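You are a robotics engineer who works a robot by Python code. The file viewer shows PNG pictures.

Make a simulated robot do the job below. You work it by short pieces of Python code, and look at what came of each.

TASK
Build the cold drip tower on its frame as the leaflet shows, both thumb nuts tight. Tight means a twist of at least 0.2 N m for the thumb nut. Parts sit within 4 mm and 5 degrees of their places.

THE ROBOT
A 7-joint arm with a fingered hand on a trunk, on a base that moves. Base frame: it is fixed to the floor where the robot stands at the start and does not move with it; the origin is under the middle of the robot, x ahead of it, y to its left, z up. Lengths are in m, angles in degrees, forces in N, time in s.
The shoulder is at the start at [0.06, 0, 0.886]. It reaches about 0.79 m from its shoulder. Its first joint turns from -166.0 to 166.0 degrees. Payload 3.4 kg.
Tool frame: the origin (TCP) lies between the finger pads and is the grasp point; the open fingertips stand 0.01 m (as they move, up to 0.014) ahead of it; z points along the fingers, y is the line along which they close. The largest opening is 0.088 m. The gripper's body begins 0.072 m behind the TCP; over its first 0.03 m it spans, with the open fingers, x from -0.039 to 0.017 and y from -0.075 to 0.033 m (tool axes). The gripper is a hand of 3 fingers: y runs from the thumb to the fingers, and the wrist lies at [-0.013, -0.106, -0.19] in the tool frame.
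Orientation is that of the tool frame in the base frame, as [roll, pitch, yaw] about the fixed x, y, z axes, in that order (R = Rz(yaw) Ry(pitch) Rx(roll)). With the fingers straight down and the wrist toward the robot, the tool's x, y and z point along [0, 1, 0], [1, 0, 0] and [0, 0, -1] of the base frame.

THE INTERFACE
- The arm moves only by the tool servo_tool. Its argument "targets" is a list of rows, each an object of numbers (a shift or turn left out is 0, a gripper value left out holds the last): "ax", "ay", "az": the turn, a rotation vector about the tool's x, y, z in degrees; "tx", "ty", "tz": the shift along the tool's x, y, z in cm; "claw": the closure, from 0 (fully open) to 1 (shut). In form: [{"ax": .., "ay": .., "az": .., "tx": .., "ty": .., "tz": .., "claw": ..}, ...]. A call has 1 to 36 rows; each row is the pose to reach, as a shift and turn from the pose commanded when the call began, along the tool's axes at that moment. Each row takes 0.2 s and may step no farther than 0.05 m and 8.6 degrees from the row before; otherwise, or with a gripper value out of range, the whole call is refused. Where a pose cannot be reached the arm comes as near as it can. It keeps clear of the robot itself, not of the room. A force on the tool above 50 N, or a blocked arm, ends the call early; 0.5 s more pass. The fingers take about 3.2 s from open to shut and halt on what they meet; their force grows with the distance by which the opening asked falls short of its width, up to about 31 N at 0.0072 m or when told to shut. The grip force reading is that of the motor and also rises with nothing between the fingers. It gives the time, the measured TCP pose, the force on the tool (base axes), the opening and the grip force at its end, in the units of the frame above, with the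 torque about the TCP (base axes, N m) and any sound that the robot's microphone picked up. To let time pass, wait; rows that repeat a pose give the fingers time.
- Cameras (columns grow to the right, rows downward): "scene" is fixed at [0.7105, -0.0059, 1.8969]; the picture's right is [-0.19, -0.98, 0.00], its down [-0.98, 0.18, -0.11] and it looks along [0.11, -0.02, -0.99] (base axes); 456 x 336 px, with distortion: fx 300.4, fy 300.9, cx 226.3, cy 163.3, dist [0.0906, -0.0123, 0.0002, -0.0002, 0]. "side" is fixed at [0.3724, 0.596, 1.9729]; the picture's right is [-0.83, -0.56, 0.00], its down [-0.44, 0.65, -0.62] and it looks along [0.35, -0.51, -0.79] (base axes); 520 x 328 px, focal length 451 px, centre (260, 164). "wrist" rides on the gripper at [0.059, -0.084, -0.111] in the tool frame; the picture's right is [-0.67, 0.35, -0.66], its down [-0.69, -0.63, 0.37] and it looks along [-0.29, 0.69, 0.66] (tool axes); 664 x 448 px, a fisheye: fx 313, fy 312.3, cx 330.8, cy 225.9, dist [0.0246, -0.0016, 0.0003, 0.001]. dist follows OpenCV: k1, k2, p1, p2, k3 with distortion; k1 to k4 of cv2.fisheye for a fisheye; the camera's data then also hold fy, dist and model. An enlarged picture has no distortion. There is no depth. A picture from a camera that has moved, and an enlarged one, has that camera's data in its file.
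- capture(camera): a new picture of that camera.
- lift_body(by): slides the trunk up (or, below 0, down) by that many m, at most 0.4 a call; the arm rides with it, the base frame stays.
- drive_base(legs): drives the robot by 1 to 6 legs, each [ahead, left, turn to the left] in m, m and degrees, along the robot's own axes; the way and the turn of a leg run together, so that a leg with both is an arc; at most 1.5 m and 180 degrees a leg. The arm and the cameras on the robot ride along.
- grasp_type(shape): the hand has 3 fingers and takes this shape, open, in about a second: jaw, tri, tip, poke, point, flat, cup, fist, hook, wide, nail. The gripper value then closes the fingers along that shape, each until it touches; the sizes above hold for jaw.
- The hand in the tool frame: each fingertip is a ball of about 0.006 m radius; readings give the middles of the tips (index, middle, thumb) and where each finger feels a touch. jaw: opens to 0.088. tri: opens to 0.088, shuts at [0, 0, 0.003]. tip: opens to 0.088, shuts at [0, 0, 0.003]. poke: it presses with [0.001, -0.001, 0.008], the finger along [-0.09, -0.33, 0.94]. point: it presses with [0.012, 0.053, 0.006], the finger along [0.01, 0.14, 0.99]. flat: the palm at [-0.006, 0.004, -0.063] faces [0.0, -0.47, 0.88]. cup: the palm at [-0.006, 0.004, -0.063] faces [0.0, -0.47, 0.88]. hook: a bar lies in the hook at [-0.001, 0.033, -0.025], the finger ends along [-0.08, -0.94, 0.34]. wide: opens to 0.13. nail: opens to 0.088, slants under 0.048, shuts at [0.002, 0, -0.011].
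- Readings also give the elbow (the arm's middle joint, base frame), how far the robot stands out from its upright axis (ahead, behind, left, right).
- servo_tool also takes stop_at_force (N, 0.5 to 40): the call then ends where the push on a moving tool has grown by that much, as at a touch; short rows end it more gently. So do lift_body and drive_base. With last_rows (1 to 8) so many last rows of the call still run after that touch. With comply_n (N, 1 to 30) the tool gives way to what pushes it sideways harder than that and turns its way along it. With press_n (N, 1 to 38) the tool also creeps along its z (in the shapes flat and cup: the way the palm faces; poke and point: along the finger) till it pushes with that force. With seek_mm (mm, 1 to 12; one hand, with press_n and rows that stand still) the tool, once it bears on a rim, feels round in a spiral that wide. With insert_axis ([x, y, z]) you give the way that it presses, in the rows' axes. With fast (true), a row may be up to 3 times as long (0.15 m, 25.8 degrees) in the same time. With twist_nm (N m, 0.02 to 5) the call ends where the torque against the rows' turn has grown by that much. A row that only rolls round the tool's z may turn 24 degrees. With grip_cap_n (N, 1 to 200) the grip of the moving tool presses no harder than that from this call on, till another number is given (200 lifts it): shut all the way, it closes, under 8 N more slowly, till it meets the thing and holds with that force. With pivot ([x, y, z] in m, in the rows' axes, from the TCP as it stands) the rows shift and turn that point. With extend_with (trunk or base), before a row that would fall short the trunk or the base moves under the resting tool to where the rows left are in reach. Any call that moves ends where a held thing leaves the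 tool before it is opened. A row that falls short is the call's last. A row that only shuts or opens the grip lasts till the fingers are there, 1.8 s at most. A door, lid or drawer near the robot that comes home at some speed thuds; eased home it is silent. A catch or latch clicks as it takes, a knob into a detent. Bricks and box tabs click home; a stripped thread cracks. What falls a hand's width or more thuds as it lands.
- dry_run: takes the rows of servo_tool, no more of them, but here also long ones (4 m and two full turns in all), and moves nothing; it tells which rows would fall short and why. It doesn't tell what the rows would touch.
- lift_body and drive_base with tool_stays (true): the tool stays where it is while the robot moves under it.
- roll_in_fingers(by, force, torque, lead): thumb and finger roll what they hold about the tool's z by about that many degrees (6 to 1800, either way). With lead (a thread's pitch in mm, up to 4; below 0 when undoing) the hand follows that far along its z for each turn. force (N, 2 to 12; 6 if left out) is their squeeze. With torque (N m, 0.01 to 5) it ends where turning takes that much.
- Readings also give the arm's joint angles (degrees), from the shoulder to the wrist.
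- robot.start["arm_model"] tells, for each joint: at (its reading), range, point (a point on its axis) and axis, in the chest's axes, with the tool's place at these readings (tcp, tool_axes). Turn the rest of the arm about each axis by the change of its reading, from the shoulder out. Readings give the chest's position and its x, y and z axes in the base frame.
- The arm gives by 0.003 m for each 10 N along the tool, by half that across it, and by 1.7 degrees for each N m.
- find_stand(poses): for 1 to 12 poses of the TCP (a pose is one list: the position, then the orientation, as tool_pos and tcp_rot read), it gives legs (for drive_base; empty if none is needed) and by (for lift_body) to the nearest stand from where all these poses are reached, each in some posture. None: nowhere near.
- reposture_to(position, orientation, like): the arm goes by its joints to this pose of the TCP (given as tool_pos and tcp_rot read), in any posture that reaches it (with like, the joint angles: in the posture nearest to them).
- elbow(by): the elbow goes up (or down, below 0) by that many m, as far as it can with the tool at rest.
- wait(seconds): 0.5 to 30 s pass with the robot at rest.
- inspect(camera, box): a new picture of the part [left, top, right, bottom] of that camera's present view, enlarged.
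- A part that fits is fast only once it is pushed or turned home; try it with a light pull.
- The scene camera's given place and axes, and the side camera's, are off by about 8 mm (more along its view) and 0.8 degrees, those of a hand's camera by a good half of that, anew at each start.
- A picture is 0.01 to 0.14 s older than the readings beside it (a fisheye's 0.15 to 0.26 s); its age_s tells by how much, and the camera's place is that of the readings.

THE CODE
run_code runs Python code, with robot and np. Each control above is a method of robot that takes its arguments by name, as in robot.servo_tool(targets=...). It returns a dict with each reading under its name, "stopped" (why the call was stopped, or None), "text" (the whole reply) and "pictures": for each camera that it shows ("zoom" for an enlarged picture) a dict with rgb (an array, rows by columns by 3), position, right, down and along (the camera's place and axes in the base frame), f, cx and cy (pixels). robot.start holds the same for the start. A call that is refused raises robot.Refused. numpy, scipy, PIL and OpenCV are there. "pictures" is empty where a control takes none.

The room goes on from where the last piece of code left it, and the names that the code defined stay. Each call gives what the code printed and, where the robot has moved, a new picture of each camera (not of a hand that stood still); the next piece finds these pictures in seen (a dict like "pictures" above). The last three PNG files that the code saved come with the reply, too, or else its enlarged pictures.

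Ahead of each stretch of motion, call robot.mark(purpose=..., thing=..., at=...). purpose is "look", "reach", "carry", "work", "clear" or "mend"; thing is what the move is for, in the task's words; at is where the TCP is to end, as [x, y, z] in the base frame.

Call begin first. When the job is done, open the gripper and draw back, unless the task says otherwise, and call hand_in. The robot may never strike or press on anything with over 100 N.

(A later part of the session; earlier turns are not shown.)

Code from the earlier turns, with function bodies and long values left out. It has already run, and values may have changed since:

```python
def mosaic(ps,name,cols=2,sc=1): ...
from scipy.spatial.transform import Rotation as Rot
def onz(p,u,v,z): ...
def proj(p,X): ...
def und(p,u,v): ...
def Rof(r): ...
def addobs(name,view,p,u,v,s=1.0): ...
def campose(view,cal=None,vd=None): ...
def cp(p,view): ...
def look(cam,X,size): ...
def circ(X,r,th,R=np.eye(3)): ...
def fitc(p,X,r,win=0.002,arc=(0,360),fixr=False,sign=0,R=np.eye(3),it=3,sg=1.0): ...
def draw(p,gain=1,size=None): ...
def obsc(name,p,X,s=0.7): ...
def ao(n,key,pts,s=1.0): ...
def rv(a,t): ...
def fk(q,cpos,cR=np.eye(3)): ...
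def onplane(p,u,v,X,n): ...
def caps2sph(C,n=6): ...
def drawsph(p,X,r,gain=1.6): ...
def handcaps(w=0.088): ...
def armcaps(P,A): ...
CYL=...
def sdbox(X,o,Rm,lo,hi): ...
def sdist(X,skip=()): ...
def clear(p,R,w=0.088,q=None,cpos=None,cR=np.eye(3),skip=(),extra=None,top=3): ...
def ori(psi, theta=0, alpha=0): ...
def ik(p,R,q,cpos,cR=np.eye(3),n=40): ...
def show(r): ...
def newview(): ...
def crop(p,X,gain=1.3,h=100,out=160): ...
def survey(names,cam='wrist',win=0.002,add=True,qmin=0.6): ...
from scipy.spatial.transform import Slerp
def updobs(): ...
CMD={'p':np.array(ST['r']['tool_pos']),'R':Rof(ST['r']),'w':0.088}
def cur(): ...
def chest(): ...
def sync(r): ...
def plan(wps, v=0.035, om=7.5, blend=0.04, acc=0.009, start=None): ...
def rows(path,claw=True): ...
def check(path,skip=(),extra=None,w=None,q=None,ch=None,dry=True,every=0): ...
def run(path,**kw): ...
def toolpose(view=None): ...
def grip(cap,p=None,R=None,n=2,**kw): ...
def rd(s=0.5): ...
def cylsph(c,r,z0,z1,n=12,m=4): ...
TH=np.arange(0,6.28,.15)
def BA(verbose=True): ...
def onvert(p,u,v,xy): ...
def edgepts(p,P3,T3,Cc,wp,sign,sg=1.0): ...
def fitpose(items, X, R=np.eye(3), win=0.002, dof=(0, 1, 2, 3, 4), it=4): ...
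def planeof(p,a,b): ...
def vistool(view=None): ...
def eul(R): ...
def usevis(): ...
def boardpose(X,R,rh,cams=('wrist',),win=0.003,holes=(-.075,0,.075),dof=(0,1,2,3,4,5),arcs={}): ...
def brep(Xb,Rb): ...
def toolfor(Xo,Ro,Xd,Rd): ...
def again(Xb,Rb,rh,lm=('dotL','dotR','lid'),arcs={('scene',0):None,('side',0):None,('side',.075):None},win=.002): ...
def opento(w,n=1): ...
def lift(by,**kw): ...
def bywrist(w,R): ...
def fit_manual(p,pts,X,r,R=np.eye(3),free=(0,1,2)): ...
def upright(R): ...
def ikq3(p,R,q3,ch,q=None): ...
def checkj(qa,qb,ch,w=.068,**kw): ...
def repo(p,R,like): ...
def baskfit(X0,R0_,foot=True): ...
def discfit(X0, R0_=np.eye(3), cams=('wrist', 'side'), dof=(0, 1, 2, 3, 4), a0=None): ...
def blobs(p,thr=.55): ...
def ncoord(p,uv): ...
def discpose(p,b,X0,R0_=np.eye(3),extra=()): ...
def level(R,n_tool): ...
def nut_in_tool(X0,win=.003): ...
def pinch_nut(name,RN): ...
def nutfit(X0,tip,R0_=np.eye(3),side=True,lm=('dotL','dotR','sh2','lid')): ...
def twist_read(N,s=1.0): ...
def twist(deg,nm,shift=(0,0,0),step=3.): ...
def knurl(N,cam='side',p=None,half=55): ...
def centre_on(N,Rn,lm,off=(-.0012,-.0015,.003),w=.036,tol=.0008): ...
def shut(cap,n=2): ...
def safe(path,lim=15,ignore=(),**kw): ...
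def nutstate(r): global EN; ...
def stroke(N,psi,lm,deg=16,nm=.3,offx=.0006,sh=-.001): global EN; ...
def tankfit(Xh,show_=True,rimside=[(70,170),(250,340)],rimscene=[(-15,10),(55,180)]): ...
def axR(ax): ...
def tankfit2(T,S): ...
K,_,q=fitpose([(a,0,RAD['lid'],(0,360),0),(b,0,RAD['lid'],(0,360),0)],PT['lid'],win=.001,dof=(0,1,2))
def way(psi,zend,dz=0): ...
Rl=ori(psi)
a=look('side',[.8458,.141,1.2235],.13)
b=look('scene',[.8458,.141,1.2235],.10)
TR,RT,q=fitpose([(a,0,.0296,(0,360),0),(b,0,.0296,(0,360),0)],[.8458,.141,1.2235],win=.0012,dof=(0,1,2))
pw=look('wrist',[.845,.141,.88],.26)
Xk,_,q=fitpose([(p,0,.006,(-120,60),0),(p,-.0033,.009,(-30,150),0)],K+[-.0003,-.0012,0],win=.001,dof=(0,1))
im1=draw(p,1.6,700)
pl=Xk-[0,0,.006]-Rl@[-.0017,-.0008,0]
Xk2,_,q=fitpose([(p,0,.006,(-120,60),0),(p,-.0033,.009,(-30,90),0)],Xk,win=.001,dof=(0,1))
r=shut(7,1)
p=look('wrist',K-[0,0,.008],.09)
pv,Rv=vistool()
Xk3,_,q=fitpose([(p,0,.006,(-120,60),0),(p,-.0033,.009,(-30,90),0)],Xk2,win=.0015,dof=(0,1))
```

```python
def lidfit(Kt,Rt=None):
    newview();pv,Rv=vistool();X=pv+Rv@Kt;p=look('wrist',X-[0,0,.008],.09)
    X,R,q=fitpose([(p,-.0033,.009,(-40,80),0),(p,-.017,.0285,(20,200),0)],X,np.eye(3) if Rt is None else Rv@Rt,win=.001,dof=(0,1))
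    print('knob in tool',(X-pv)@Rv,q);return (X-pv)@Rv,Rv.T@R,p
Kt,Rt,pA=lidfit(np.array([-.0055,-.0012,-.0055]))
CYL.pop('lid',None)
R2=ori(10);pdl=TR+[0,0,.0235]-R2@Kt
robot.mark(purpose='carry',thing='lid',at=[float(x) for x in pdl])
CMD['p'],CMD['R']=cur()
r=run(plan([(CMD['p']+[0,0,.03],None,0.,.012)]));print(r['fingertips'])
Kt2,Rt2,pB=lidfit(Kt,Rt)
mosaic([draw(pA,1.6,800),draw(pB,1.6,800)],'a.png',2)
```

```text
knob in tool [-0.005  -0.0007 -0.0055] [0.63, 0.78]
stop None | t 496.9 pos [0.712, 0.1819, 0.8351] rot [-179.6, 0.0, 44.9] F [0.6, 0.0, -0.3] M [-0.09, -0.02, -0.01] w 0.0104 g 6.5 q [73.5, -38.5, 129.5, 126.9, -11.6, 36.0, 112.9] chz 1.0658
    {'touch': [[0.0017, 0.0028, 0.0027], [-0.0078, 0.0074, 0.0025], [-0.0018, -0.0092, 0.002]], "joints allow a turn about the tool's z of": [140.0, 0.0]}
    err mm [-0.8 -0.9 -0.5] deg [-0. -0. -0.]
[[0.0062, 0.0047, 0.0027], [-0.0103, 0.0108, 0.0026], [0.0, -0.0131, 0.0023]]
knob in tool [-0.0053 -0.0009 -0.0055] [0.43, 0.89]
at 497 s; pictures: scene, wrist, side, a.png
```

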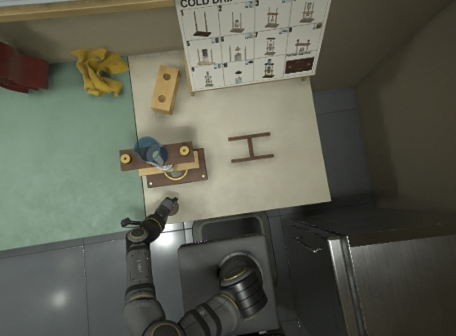

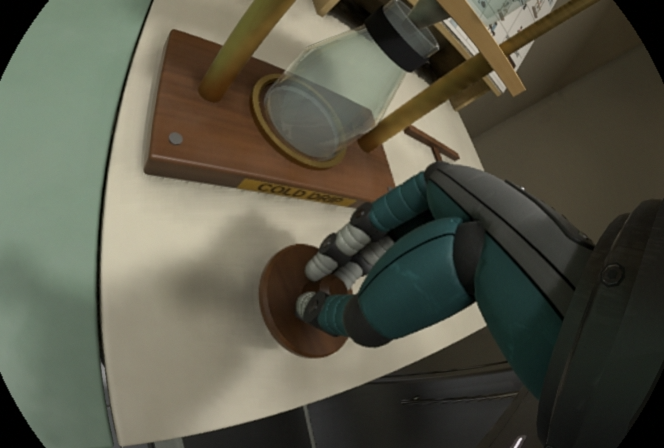

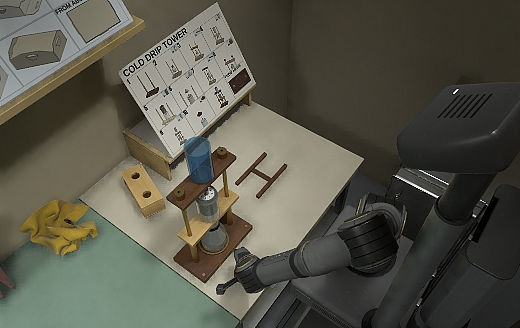

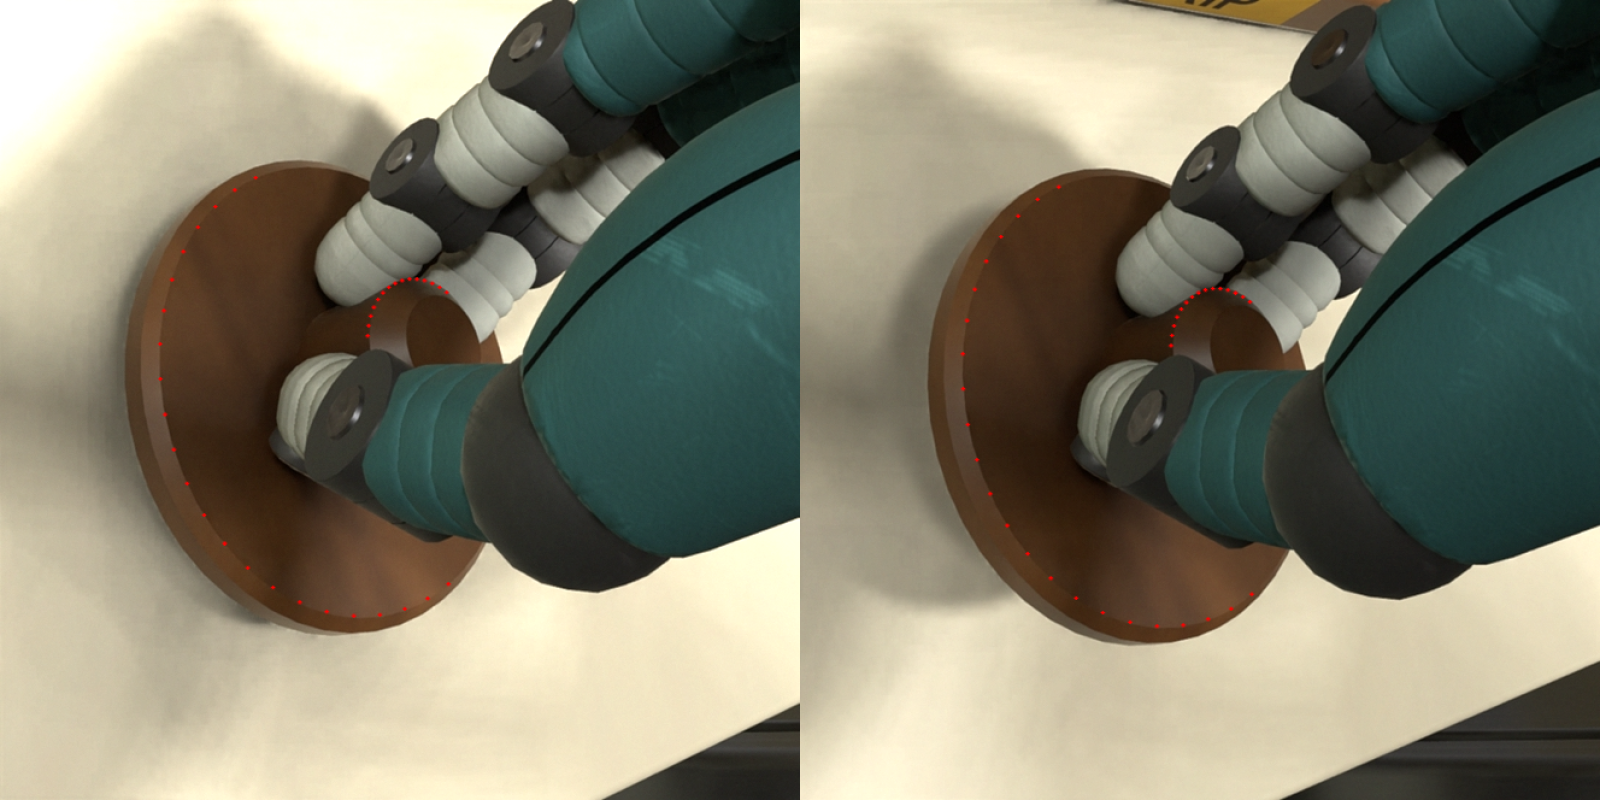

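```python
pv,Rv=vistool();Kw=pv+Rv@Kt2;Xl=cylsph(Kw,.031,Kw[2]-.029,Kw[2]-.016)[0];exl=((Xl-pv)@Rv,np.zeros(len(Xl)))
R2=level(ori(10),Rt2[:,2]);ph=TR+[0,0,.029+.016]-R2@Kt2
s2=Slerp([0,1],Rot.from_matrix([CMD['R'],R2]))
path=plan([([.714,.18,.95],s2(.05).as_matrix(),None,.03),([.725,.175,1.12],s2(.35).as_matrix(),None,.03),([.755,.163,1.285],s2(.75).as_matrix(),None,.03),(ph+[-.01,0,.012],R2,None,.025),(ph,R2,None,.012)],blend=.05,acc=.006)
if safe(path,12,w=.016,extra=exl):
    t=robot.dry_run(targets=rows(path))['text'];print(t[:100])
    if t.startswith('every'): r=run(path);print(r['fingertips'])
Kt3,Rt3,pB=lidfit(Kt2,Rt2);pv,Rv=vistool();Kw=pv+Rv@Kt3;print(Kw)
a=look('side',TR+[0,0,.02],.14);b=look('scene',TR+[0,0,.015],.11);w_=look('wrist',TR+[0,0,.0],.13)
for p in (a,b,w_): p['ov']=[circ(TR,.0296,TH[::2]),circ(Kw-[0,0,.017],.0285,TH[::2])]
mosaic([draw(pB,1.5,700),draw(w_,1.3,700),draw(a,1.3,700),draw(b,1.3,700)],'a.png',2)
```

```text
rows 25 ikerr 0.0 qend [ 38.  39. 116.  73. -67.  93.  41.] [(15.9, 'blue2', 'held', 24), (34.5, 'table', 'held', 0), (56.5, 'shelf2', 'i2', 11), (58.6, 'car3', 'i2', 0), (59.8, 'tube2', 'i2', 8)]
every row is in reach
fingertips at the last pose, as now bent (base frame): [[0.849, 0.152, 1.261],
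stop None | t 502.3 pos [0.8447, 0.1447, 1.2636] rot [179.9, 0.2, 100.0] F [0.6, 0.7, 0.3] M [0.0, 0.01, 0.03] w 0.0097 g 6.7 q [39.9, 37.5, 115.2, 73.3, -65.2, 91.2, 40.1] chz 1.0659
    {'touch': [[0.0022, 0.0031, 0.003], [-0.007, 0.0072, 0.0027], [-0.001, -0.0094, 0.0023]], "joints allow a turn about the tool's z of": [50.0, -80.0]}
    err mm [-1.1 -1.3  0.7] deg [-0.08 -0.33  0.  ]
[[0.0058, 0.005, 0.0028], [-0.0088, 0.0103, 0.0031], [0.0, -0.0131, 0.0023]]
knob in tool [-0.0054 -0.0011 -0.0055] [0.8, 0.58]
[0.8448 0.1384 1.2697]
at 502 s; pictures: scene, wrist, side, a.png
```

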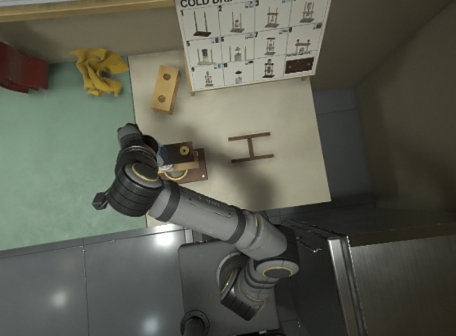

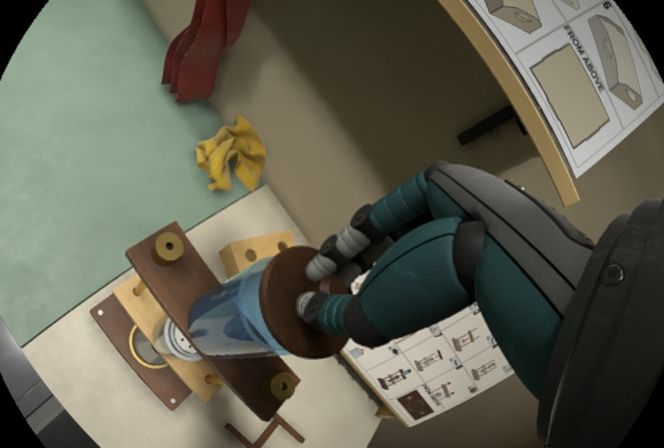

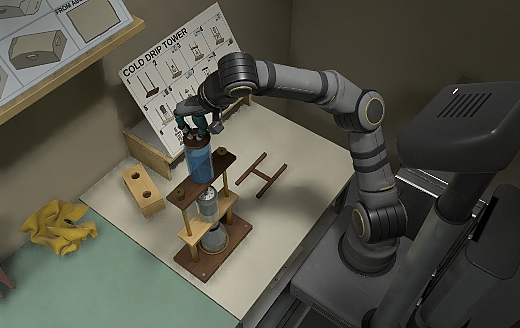

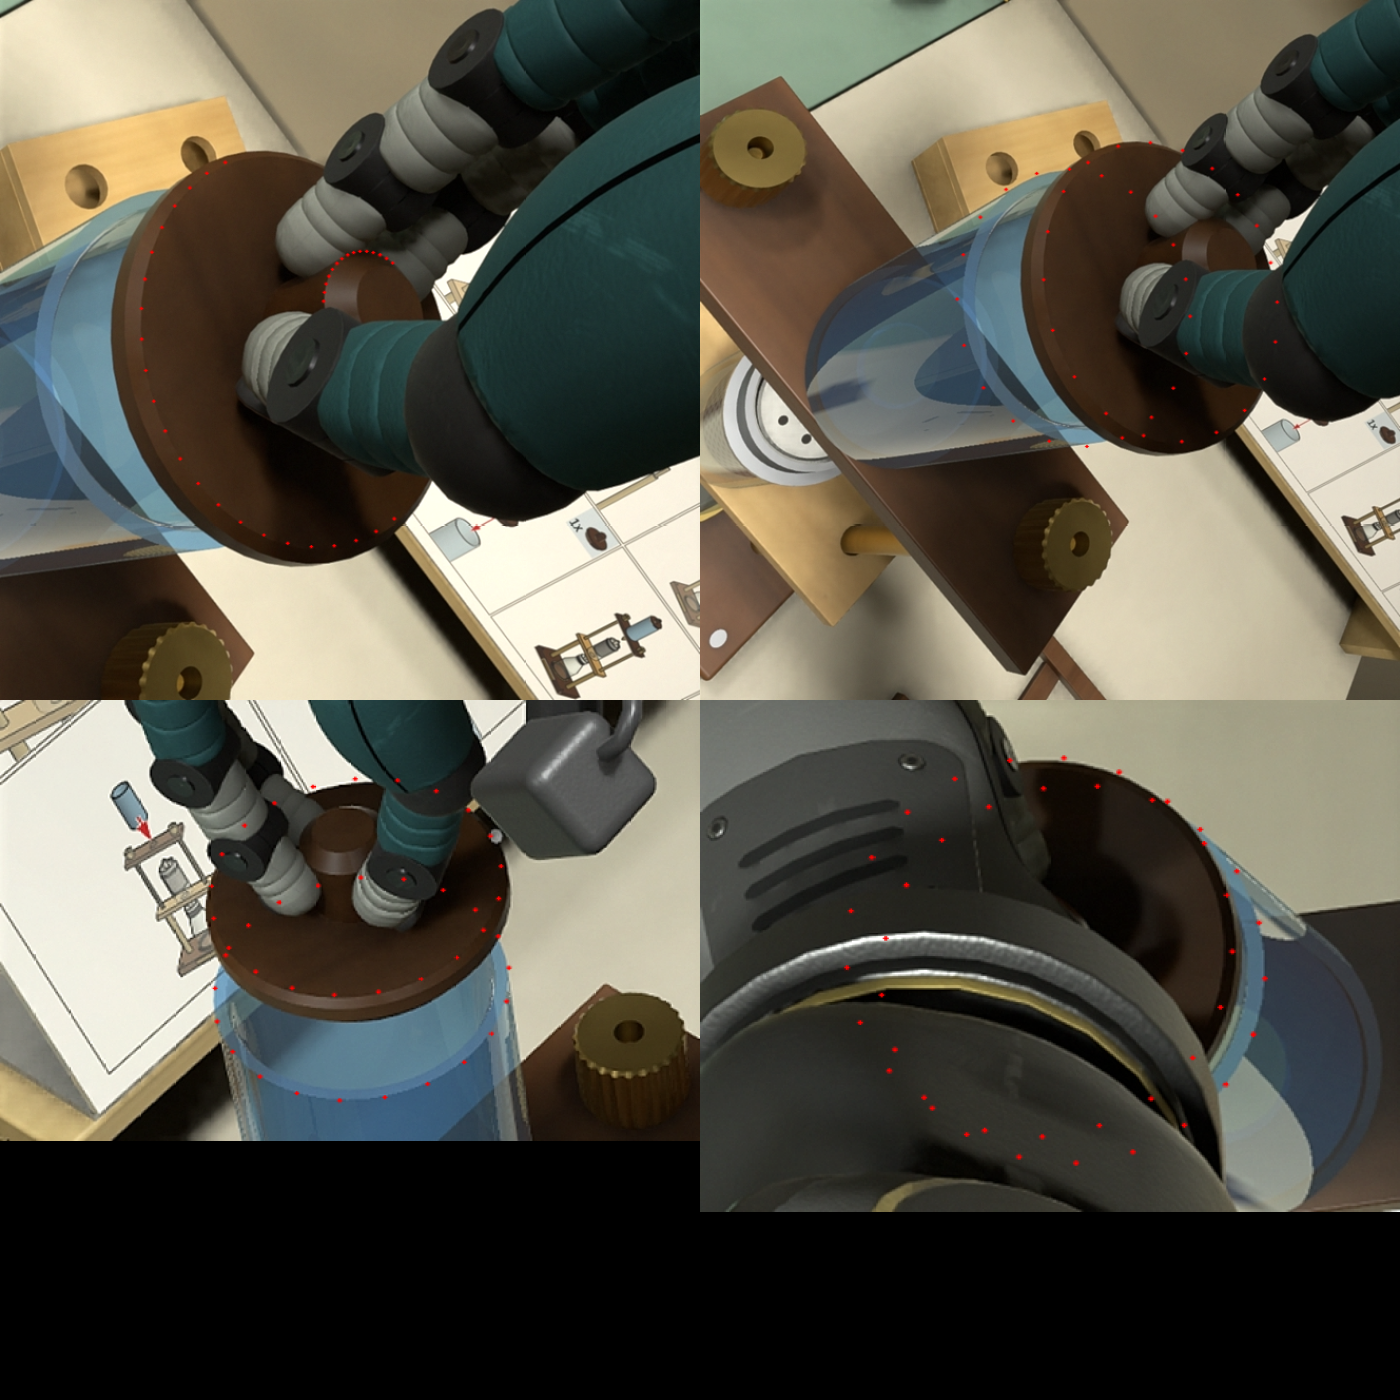

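```python
survey(['dotL','dotR','nl','nr'],win=.003);BA(False)
w_=look('wrist',TR,.10);Xr,_,q=fitpose([(w_,0,.0296,(85,225),0)],TR,win=.0015,dof=(0,1));print('rim in wrist view',Xr,q,(Xr-TR)*1000)
pv,Rv=vistool();Kw=pv+Rv@Kt3;print('tool',pv,eul(Rv),'lid by wrist',Kw,'rel',(Kw-Xr)*1000)
pw=look('wrist',Kw-[0,0,.01],.09);a=look('side',Kw-[0,0,.015],.11);b=look('scene',Kw-[0,0,.015],.09)
Kf,Rf,q=fitpose([(pw,-.0033,.009,(15,135),0),(pw,-.017,.0285,(75,255),0),(a,0,.006,(0,360),0),(a,-.017,.0285,(70,220),0),(b,-.017,.0285,(-110,-10),0)],Kw,win=.0009,dof=(0,1,2,3,4))
print(Kf,np.degrees(Rf[:2,2]),q,'plug rel',(Kf-Rf[:,2]*.029-TR)*1000)
mosaic([draw(pw,2,700),draw(w_,1.3,700),draw(a,2,700),draw(b,2,700)],'a.png',2)
```

```text
dotL [ 0.1 -0.7] 3.85 0.42 REJ | dotR [ 0.3 -0. ] 4.58 0.43 REJ | nl [ 1.  -1.2] 3.34 1.0  | nr [ 1.2 -0.6] 3.34 0.94  | 
rms 0.31 bad []
rim in wrist view [0.8461 0.1408 1.2234] [0.77] [0.23  0.133 0.   ]
tool [0.8439 0.1447 1.2648] [179.87   0.12 100.04] lid by wrist [0.8438 0.1392 1.2703] rel [-2.3067 -1.6088 46.9491]
[0.8434 0.1398 1.2713] [1.8708 2.343 ] [0.83, 0.69, 0.49, 0.34, 0.8] plug rel [-3.3937 -2.0919 18.9885]
at 502 s; pictures: a.png
```

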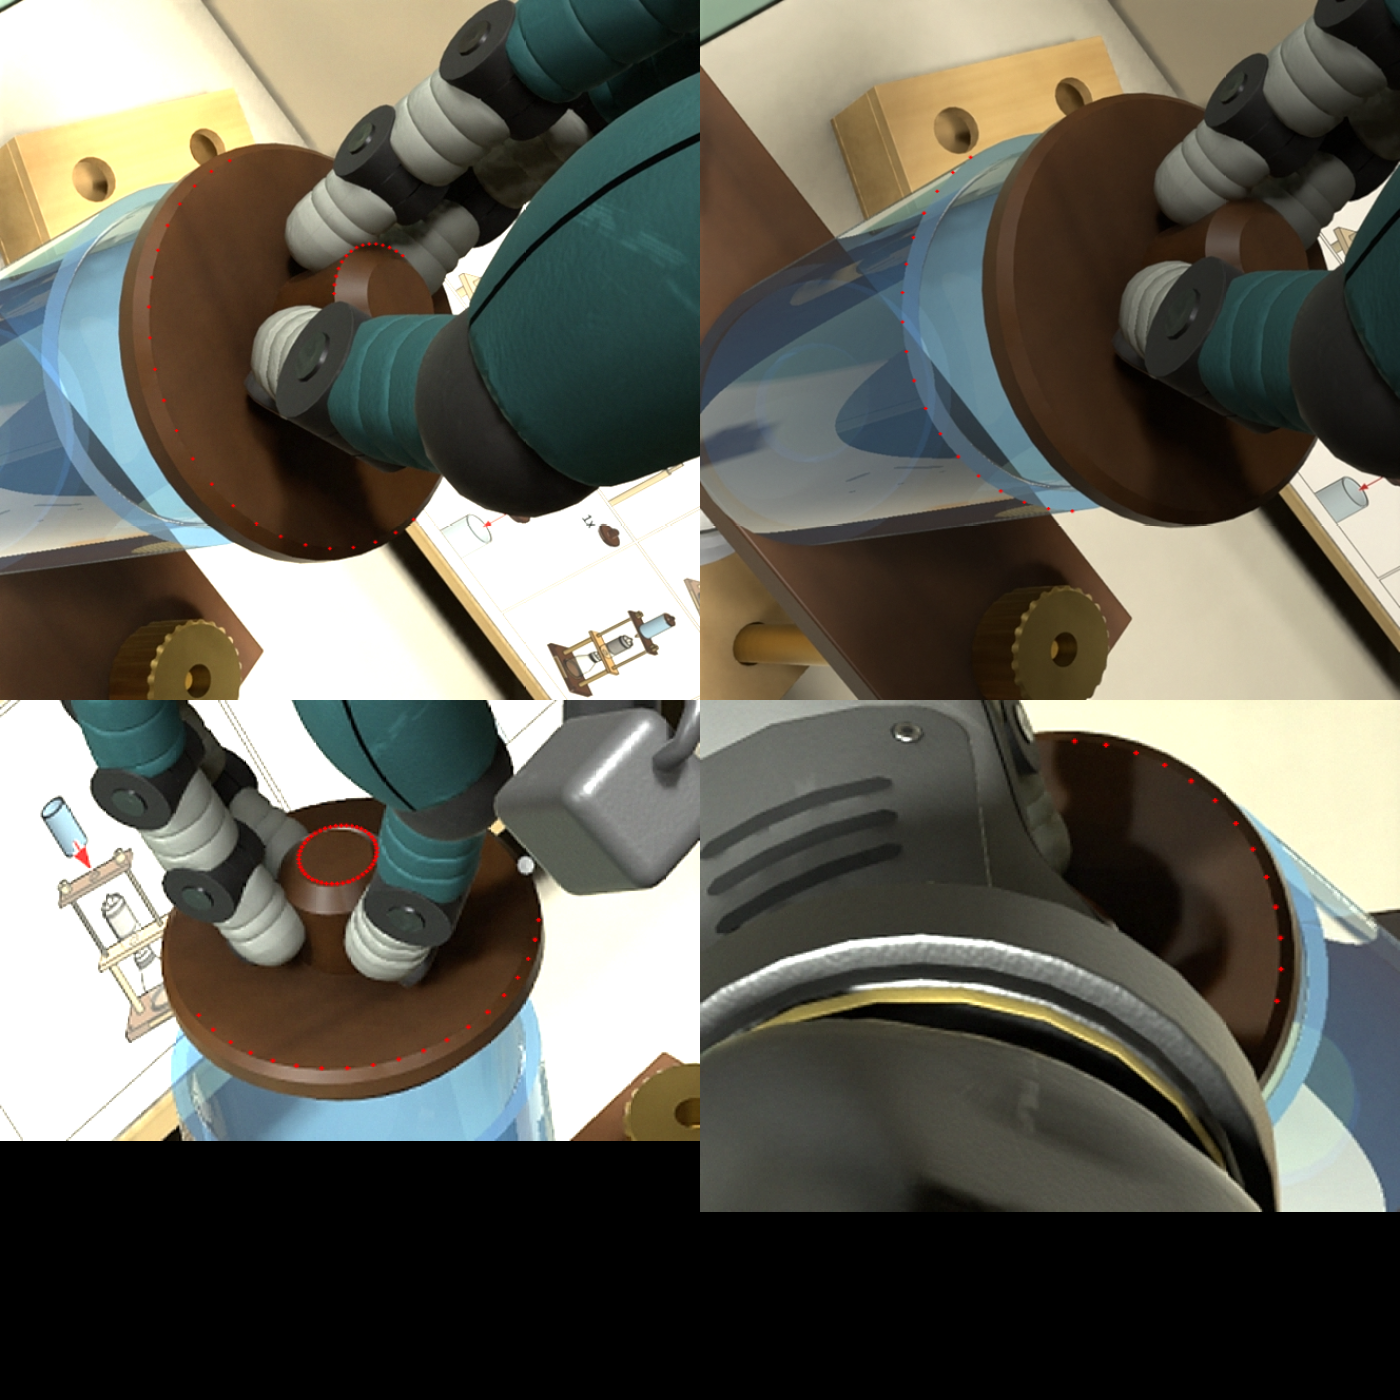

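```python
usevis();n_=Rf[:,2]*.8+np.array([0,0,.2]);n_/=np.linalg.norm(n_);Cd=Kf-Rf[:,2]*.017
Ct=(Cd-CMD['p'])@CMD['R'];Rlt=CMD['R'].T@axR(n_)
p1,R1=toolfor(Cd,axR(n_),TR+[0,0,.012+.011],np.eye(3));p2_,_=toolfor(Cd,axR(n_),TR+[0,0,.012+.0035],np.eye(3))
r=run(plan([(p1,R1,None,.008),(p2_,R1,None,.004)],blend=.003),stop_at_force=4)
def lidfit3():
    newview();survey(['dotL','dotR','nl','nr'],win=.003);BA(False)
    w_=look('wrist',TR,.10);Xr,_,q=fitpose([(w_,0,.0296,(105,205),0)],TR,win=.001,dof=(0,1));print('rim in wrist view',q,(Xr-TR)*1000)
    pv,Rv=vistool();C=pv+Rv@Ct;print('tool',pv,eul(Rv),'lid by hand',(C-TR)*1000)
    pw=look('wrist',C+[0,0,.005],.09);a=look('side',C,.11);b=look('scene',C,.09)
    Cf,Rf,q=fitpose([(pw,.0137,.009,(15,135),0),(pw,0,.0285,(75,255),0),(a,.017,.006,(0,360),0),(a,0,.0285,(70,220),0),(b,0,.0285,(-110,-10),0)],C,Rv@Rlt,win=.0009,dof=(0,1,2,3,4))
    print('fit',(Cf-TR)*1000,np.degrees(Rf[:2,2]),q,'plug rel',(Cf-Rf[:,2]*.012-TR)*1000)
    mosaic([draw(pw,2,700),draw(w_,1.3,700),draw(a,2,700),draw(b,2,700)],'a.png',2);return Cf,Rf
Cf,Rf=lidfit3()
```

```text
vis tool [0.8439 0.1447 1.2648] [179.87   0.12 100.04]
stop None | t 503.8 pos [0.848, 0.1464, 1.2492] rot [178.5, -1.2, 100.1] F [-0.4, 0.8, 0.0] M [0.0, 0.02, 0.01] w 0.0093 g 6.6 q [43.1, 40.7, 118.0, 79.3, -67.2, 88.2, 43.6] chz 1.0663
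    {'touch': [[0.002, 0.0029, 0.0034], [-0.0084, 0.007, 0.0033], [-0.0014, -0.0089, 0.0016]], "joints allow a turn about the tool's z of": [60.0, -90.0]}
    err mm [ 1.4  0.4 -0.3] deg [-0.33  0.38  0.05]
dotL [ 1.1 -0.6] 4.05 1.0  | dotR [ 1.  -0.1] 4.04 1.0  | nl [ 0.2 -0.9] 3.33 0.97  | nr [-0.1  0.1] 3.33 0.93  | 
rms 0.31 bad []
rim in wrist view [0.88] [ 0.6981 -0.1408  0.    ]
tool [0.8483 0.1455 1.2492] [178.48  -1.31 100.01] lid by hand [ 1.5766 -0.4812 15.1856]
fit [ 2.2715 -0.7287 14.2921] [-1.6284  0.4311] [0.3, 0.47, 0.77, 0.82, 0.16] plug rel [ 2.6125 -0.819   2.2972]
at 504 s; pictures: scene, wrist, side, a.png
```

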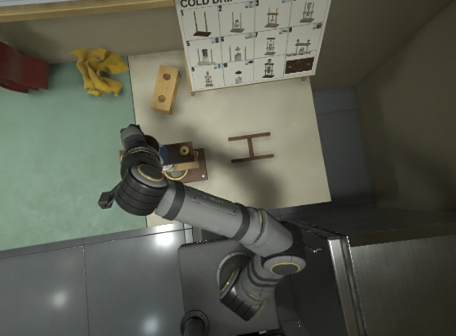

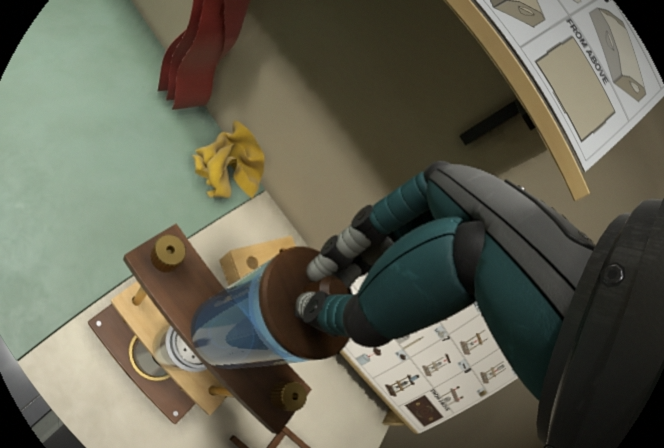

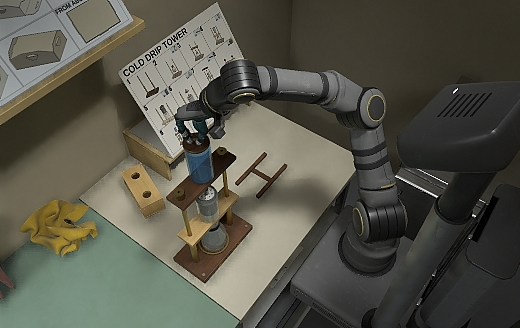

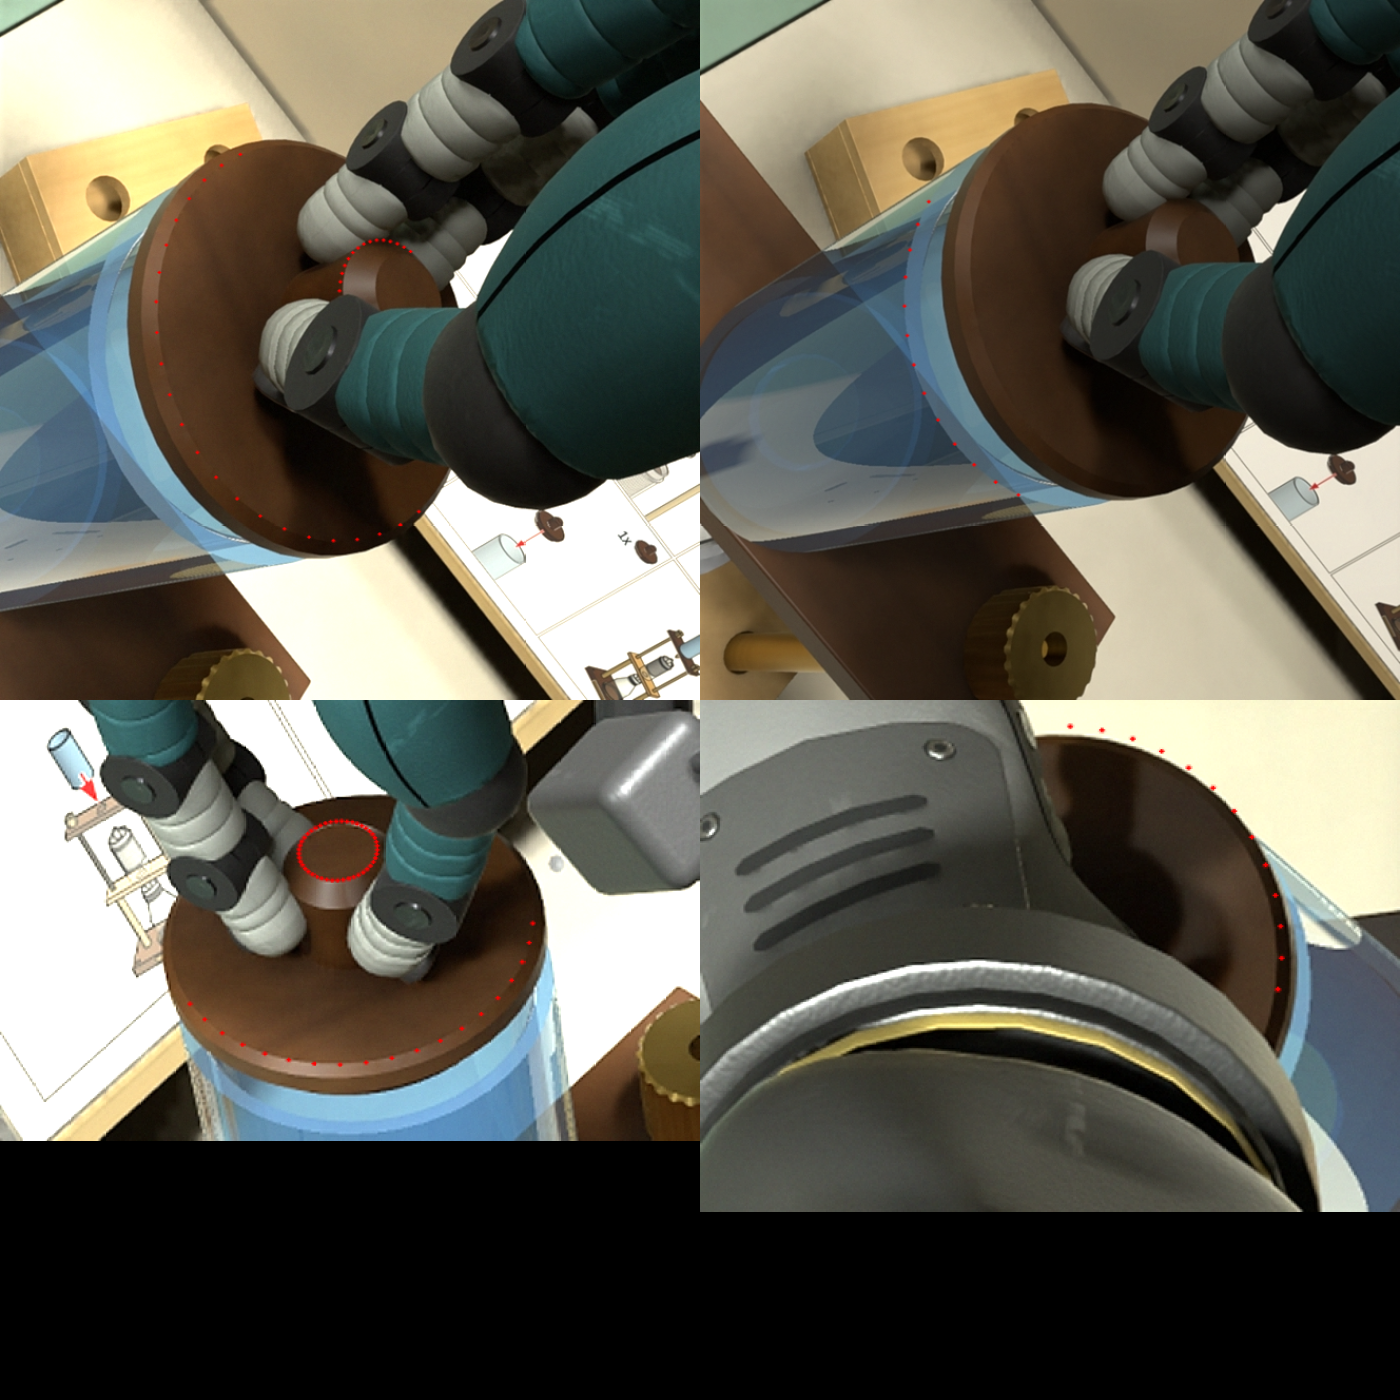

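```python
pv,Rv=vistool();C=pv+Rv@Ct-[.0007,0,0]
pw=look('wrist',C+[0,0,.005],.09);a=look('side',C,.11);b=look('scene',C,.09)
Cf,Rf,q=fitpose([(pw,0,.0285,(75,255),0),(a,.017,.006,(0,360),0),(a,0,.0285,(70,220),0),(b,-.0015,.030,(-45,5),1),(b,0,.0285,(-115,-60),-1)],C,Rv@Rlt,win=.0007,dof=(0,1,2,3,4))
print('fit',(Cf-TR)*1000,np.degrees(Rf[:2,2]),q,'plug rel',(Cf-Rf[:,2]*.012-TR)*1000)
for p in (pw,a,b): p['ov'].append(circ(Cf-Rf[:,2]*.006,.030,TH[::2],Rf))
mosaic([draw(pw,2,700),draw(a,2,900),draw(b,2,900)],'a.png',2)
```

```text
fit [ 2.6392 -1.1615 13.1468] [-0.6086 -0.1752] [0.42, 0.81, 0.82, 0.08, 0.07] plug rel [ 2.7667 -1.1248  1.1475]
at 504 s; pictures: a.png
```

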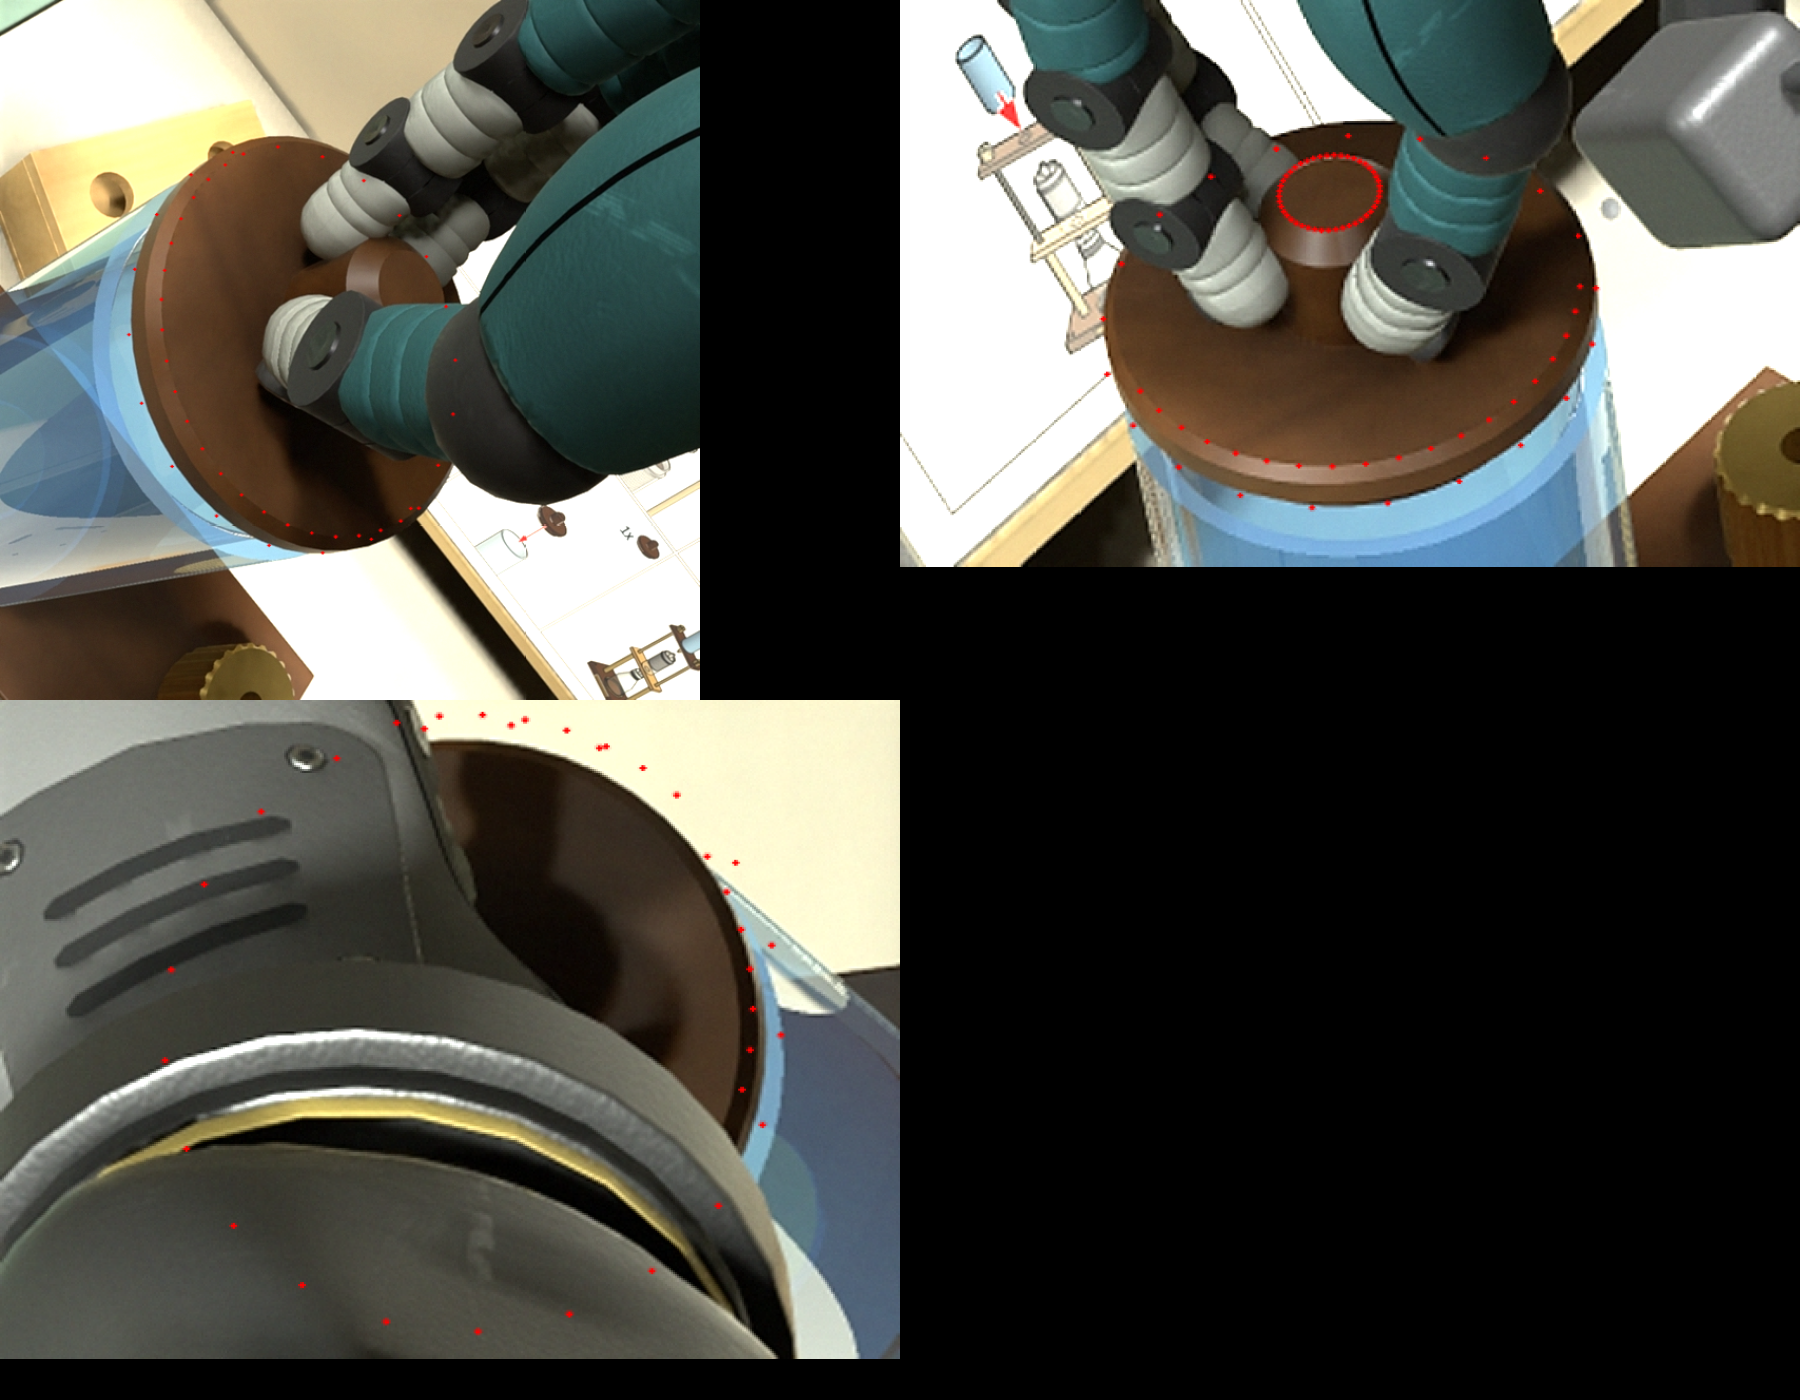

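```python
def lidfix(C,dof=(0,1,2),R=np.eye(3)):
    a=look('side',C,.11);b=look('scene',C,.09)
    Cf,Rf,q=fitpose([(a,.017,.006,(0,360),0),(a,0,.0285,(70,220),0),(b,-.0015,.030,(-45,5),1),(b,0,.0285,(-115,-60),-1)],C,R,win=.0009,dof=dof)
    print('fit',(Cf-TR)*1000,np.degrees(Rf[:2,2]),q);mosaic([draw(a,2,900),draw(b,2,900)],'a.png',2);return Cf,Rf
Cf,Rf=lidfix(TR+[0,.0003,.0165]);Cf2,Rf2=lidfix(Cf,(0,1,2,3,4))
```

```text
fit [ 1.0412  0.0418 15.1782] [0. 0.] [0.82, 0.79, 0, 0.86]
fit [ 0.0793 -0.1978 15.631 ] [2.1687 1.5375] [0.83, 0.68, 0.92, 1.0]
at 504 s; pictures: a.png
```

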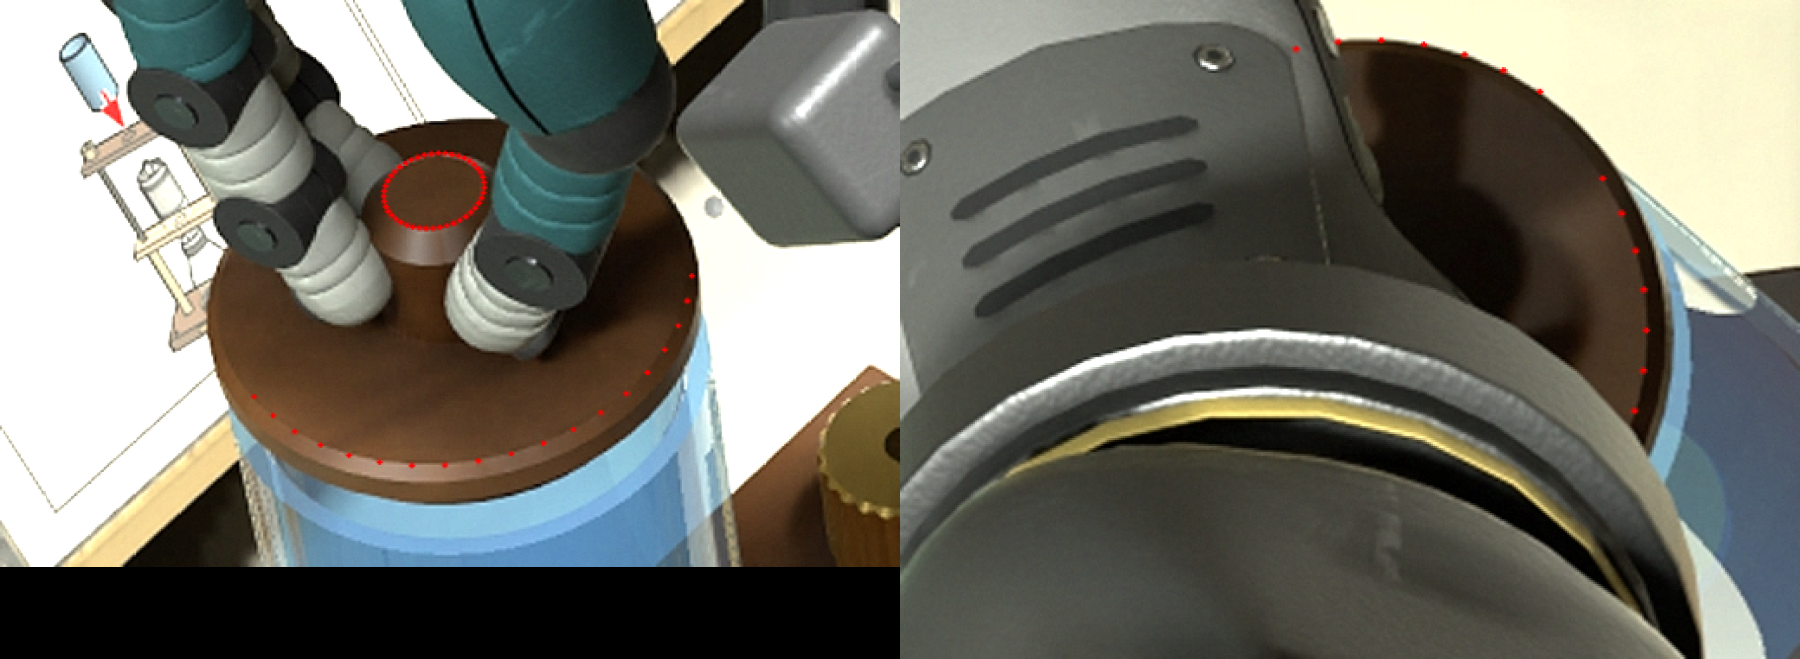

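```python
CMD['p'],CMD['R']=cur();z0=CMD['p'][2]
r=run(plan([(CMD['p']+[-.0003,.0001,-.0112],None,None,.002)]),stop_at_force=3.5);print(r['fingertips'])
Cf,Rf=lidfix(TR+[0,0,.0154+cur()[0][2]-z0]);Cf2,Rf2=lidfix(Cf,(0,1,2,3,4))
newview();mosaic([draw(look('wrist',TR,.10),1.6,800)],'b.png',1)
```

```text
stop None | t 505.4 pos [0.8471, 0.146, 1.2384] rot [178.5, -1.3, 100.0] F [1.0, 1.1, 3.1] M [0.0, -0.02, -0.02] w 0.009 g 7.2 q [44.7, 41.5, 118.5, 82.3, -67.4, 86.8, 44.7] chz 1.0664
    {'touch': [[0.0017, 0.0031, 0.0031], [-0.0087, 0.0069, 0.0029], [-0.0012, -0.0086, 0.0018]], "joints allow a turn about the tool's z of": [60.0, -100.0]}
    err mm [-0.6 -0.5  0.4] deg [ 0.1   0.02 -0.1 ]
[[0.0054, 0.0058, 0.0032], [-0.0087, 0.0106, 0.003], [0.0, -0.0131, 0.0023]]
fit [ 0.5656 -0.2804  5.3722] [0. 0.] [0.7, 0.76, 0.08, 1.0]
fit [-0.0347 -0.6874  6.0237] [0.9143 2.4391] [0.84, 0.71, 0.77, 1.0]
at 505 s; pictures: scene, wrist, side, a.png, b.png
```

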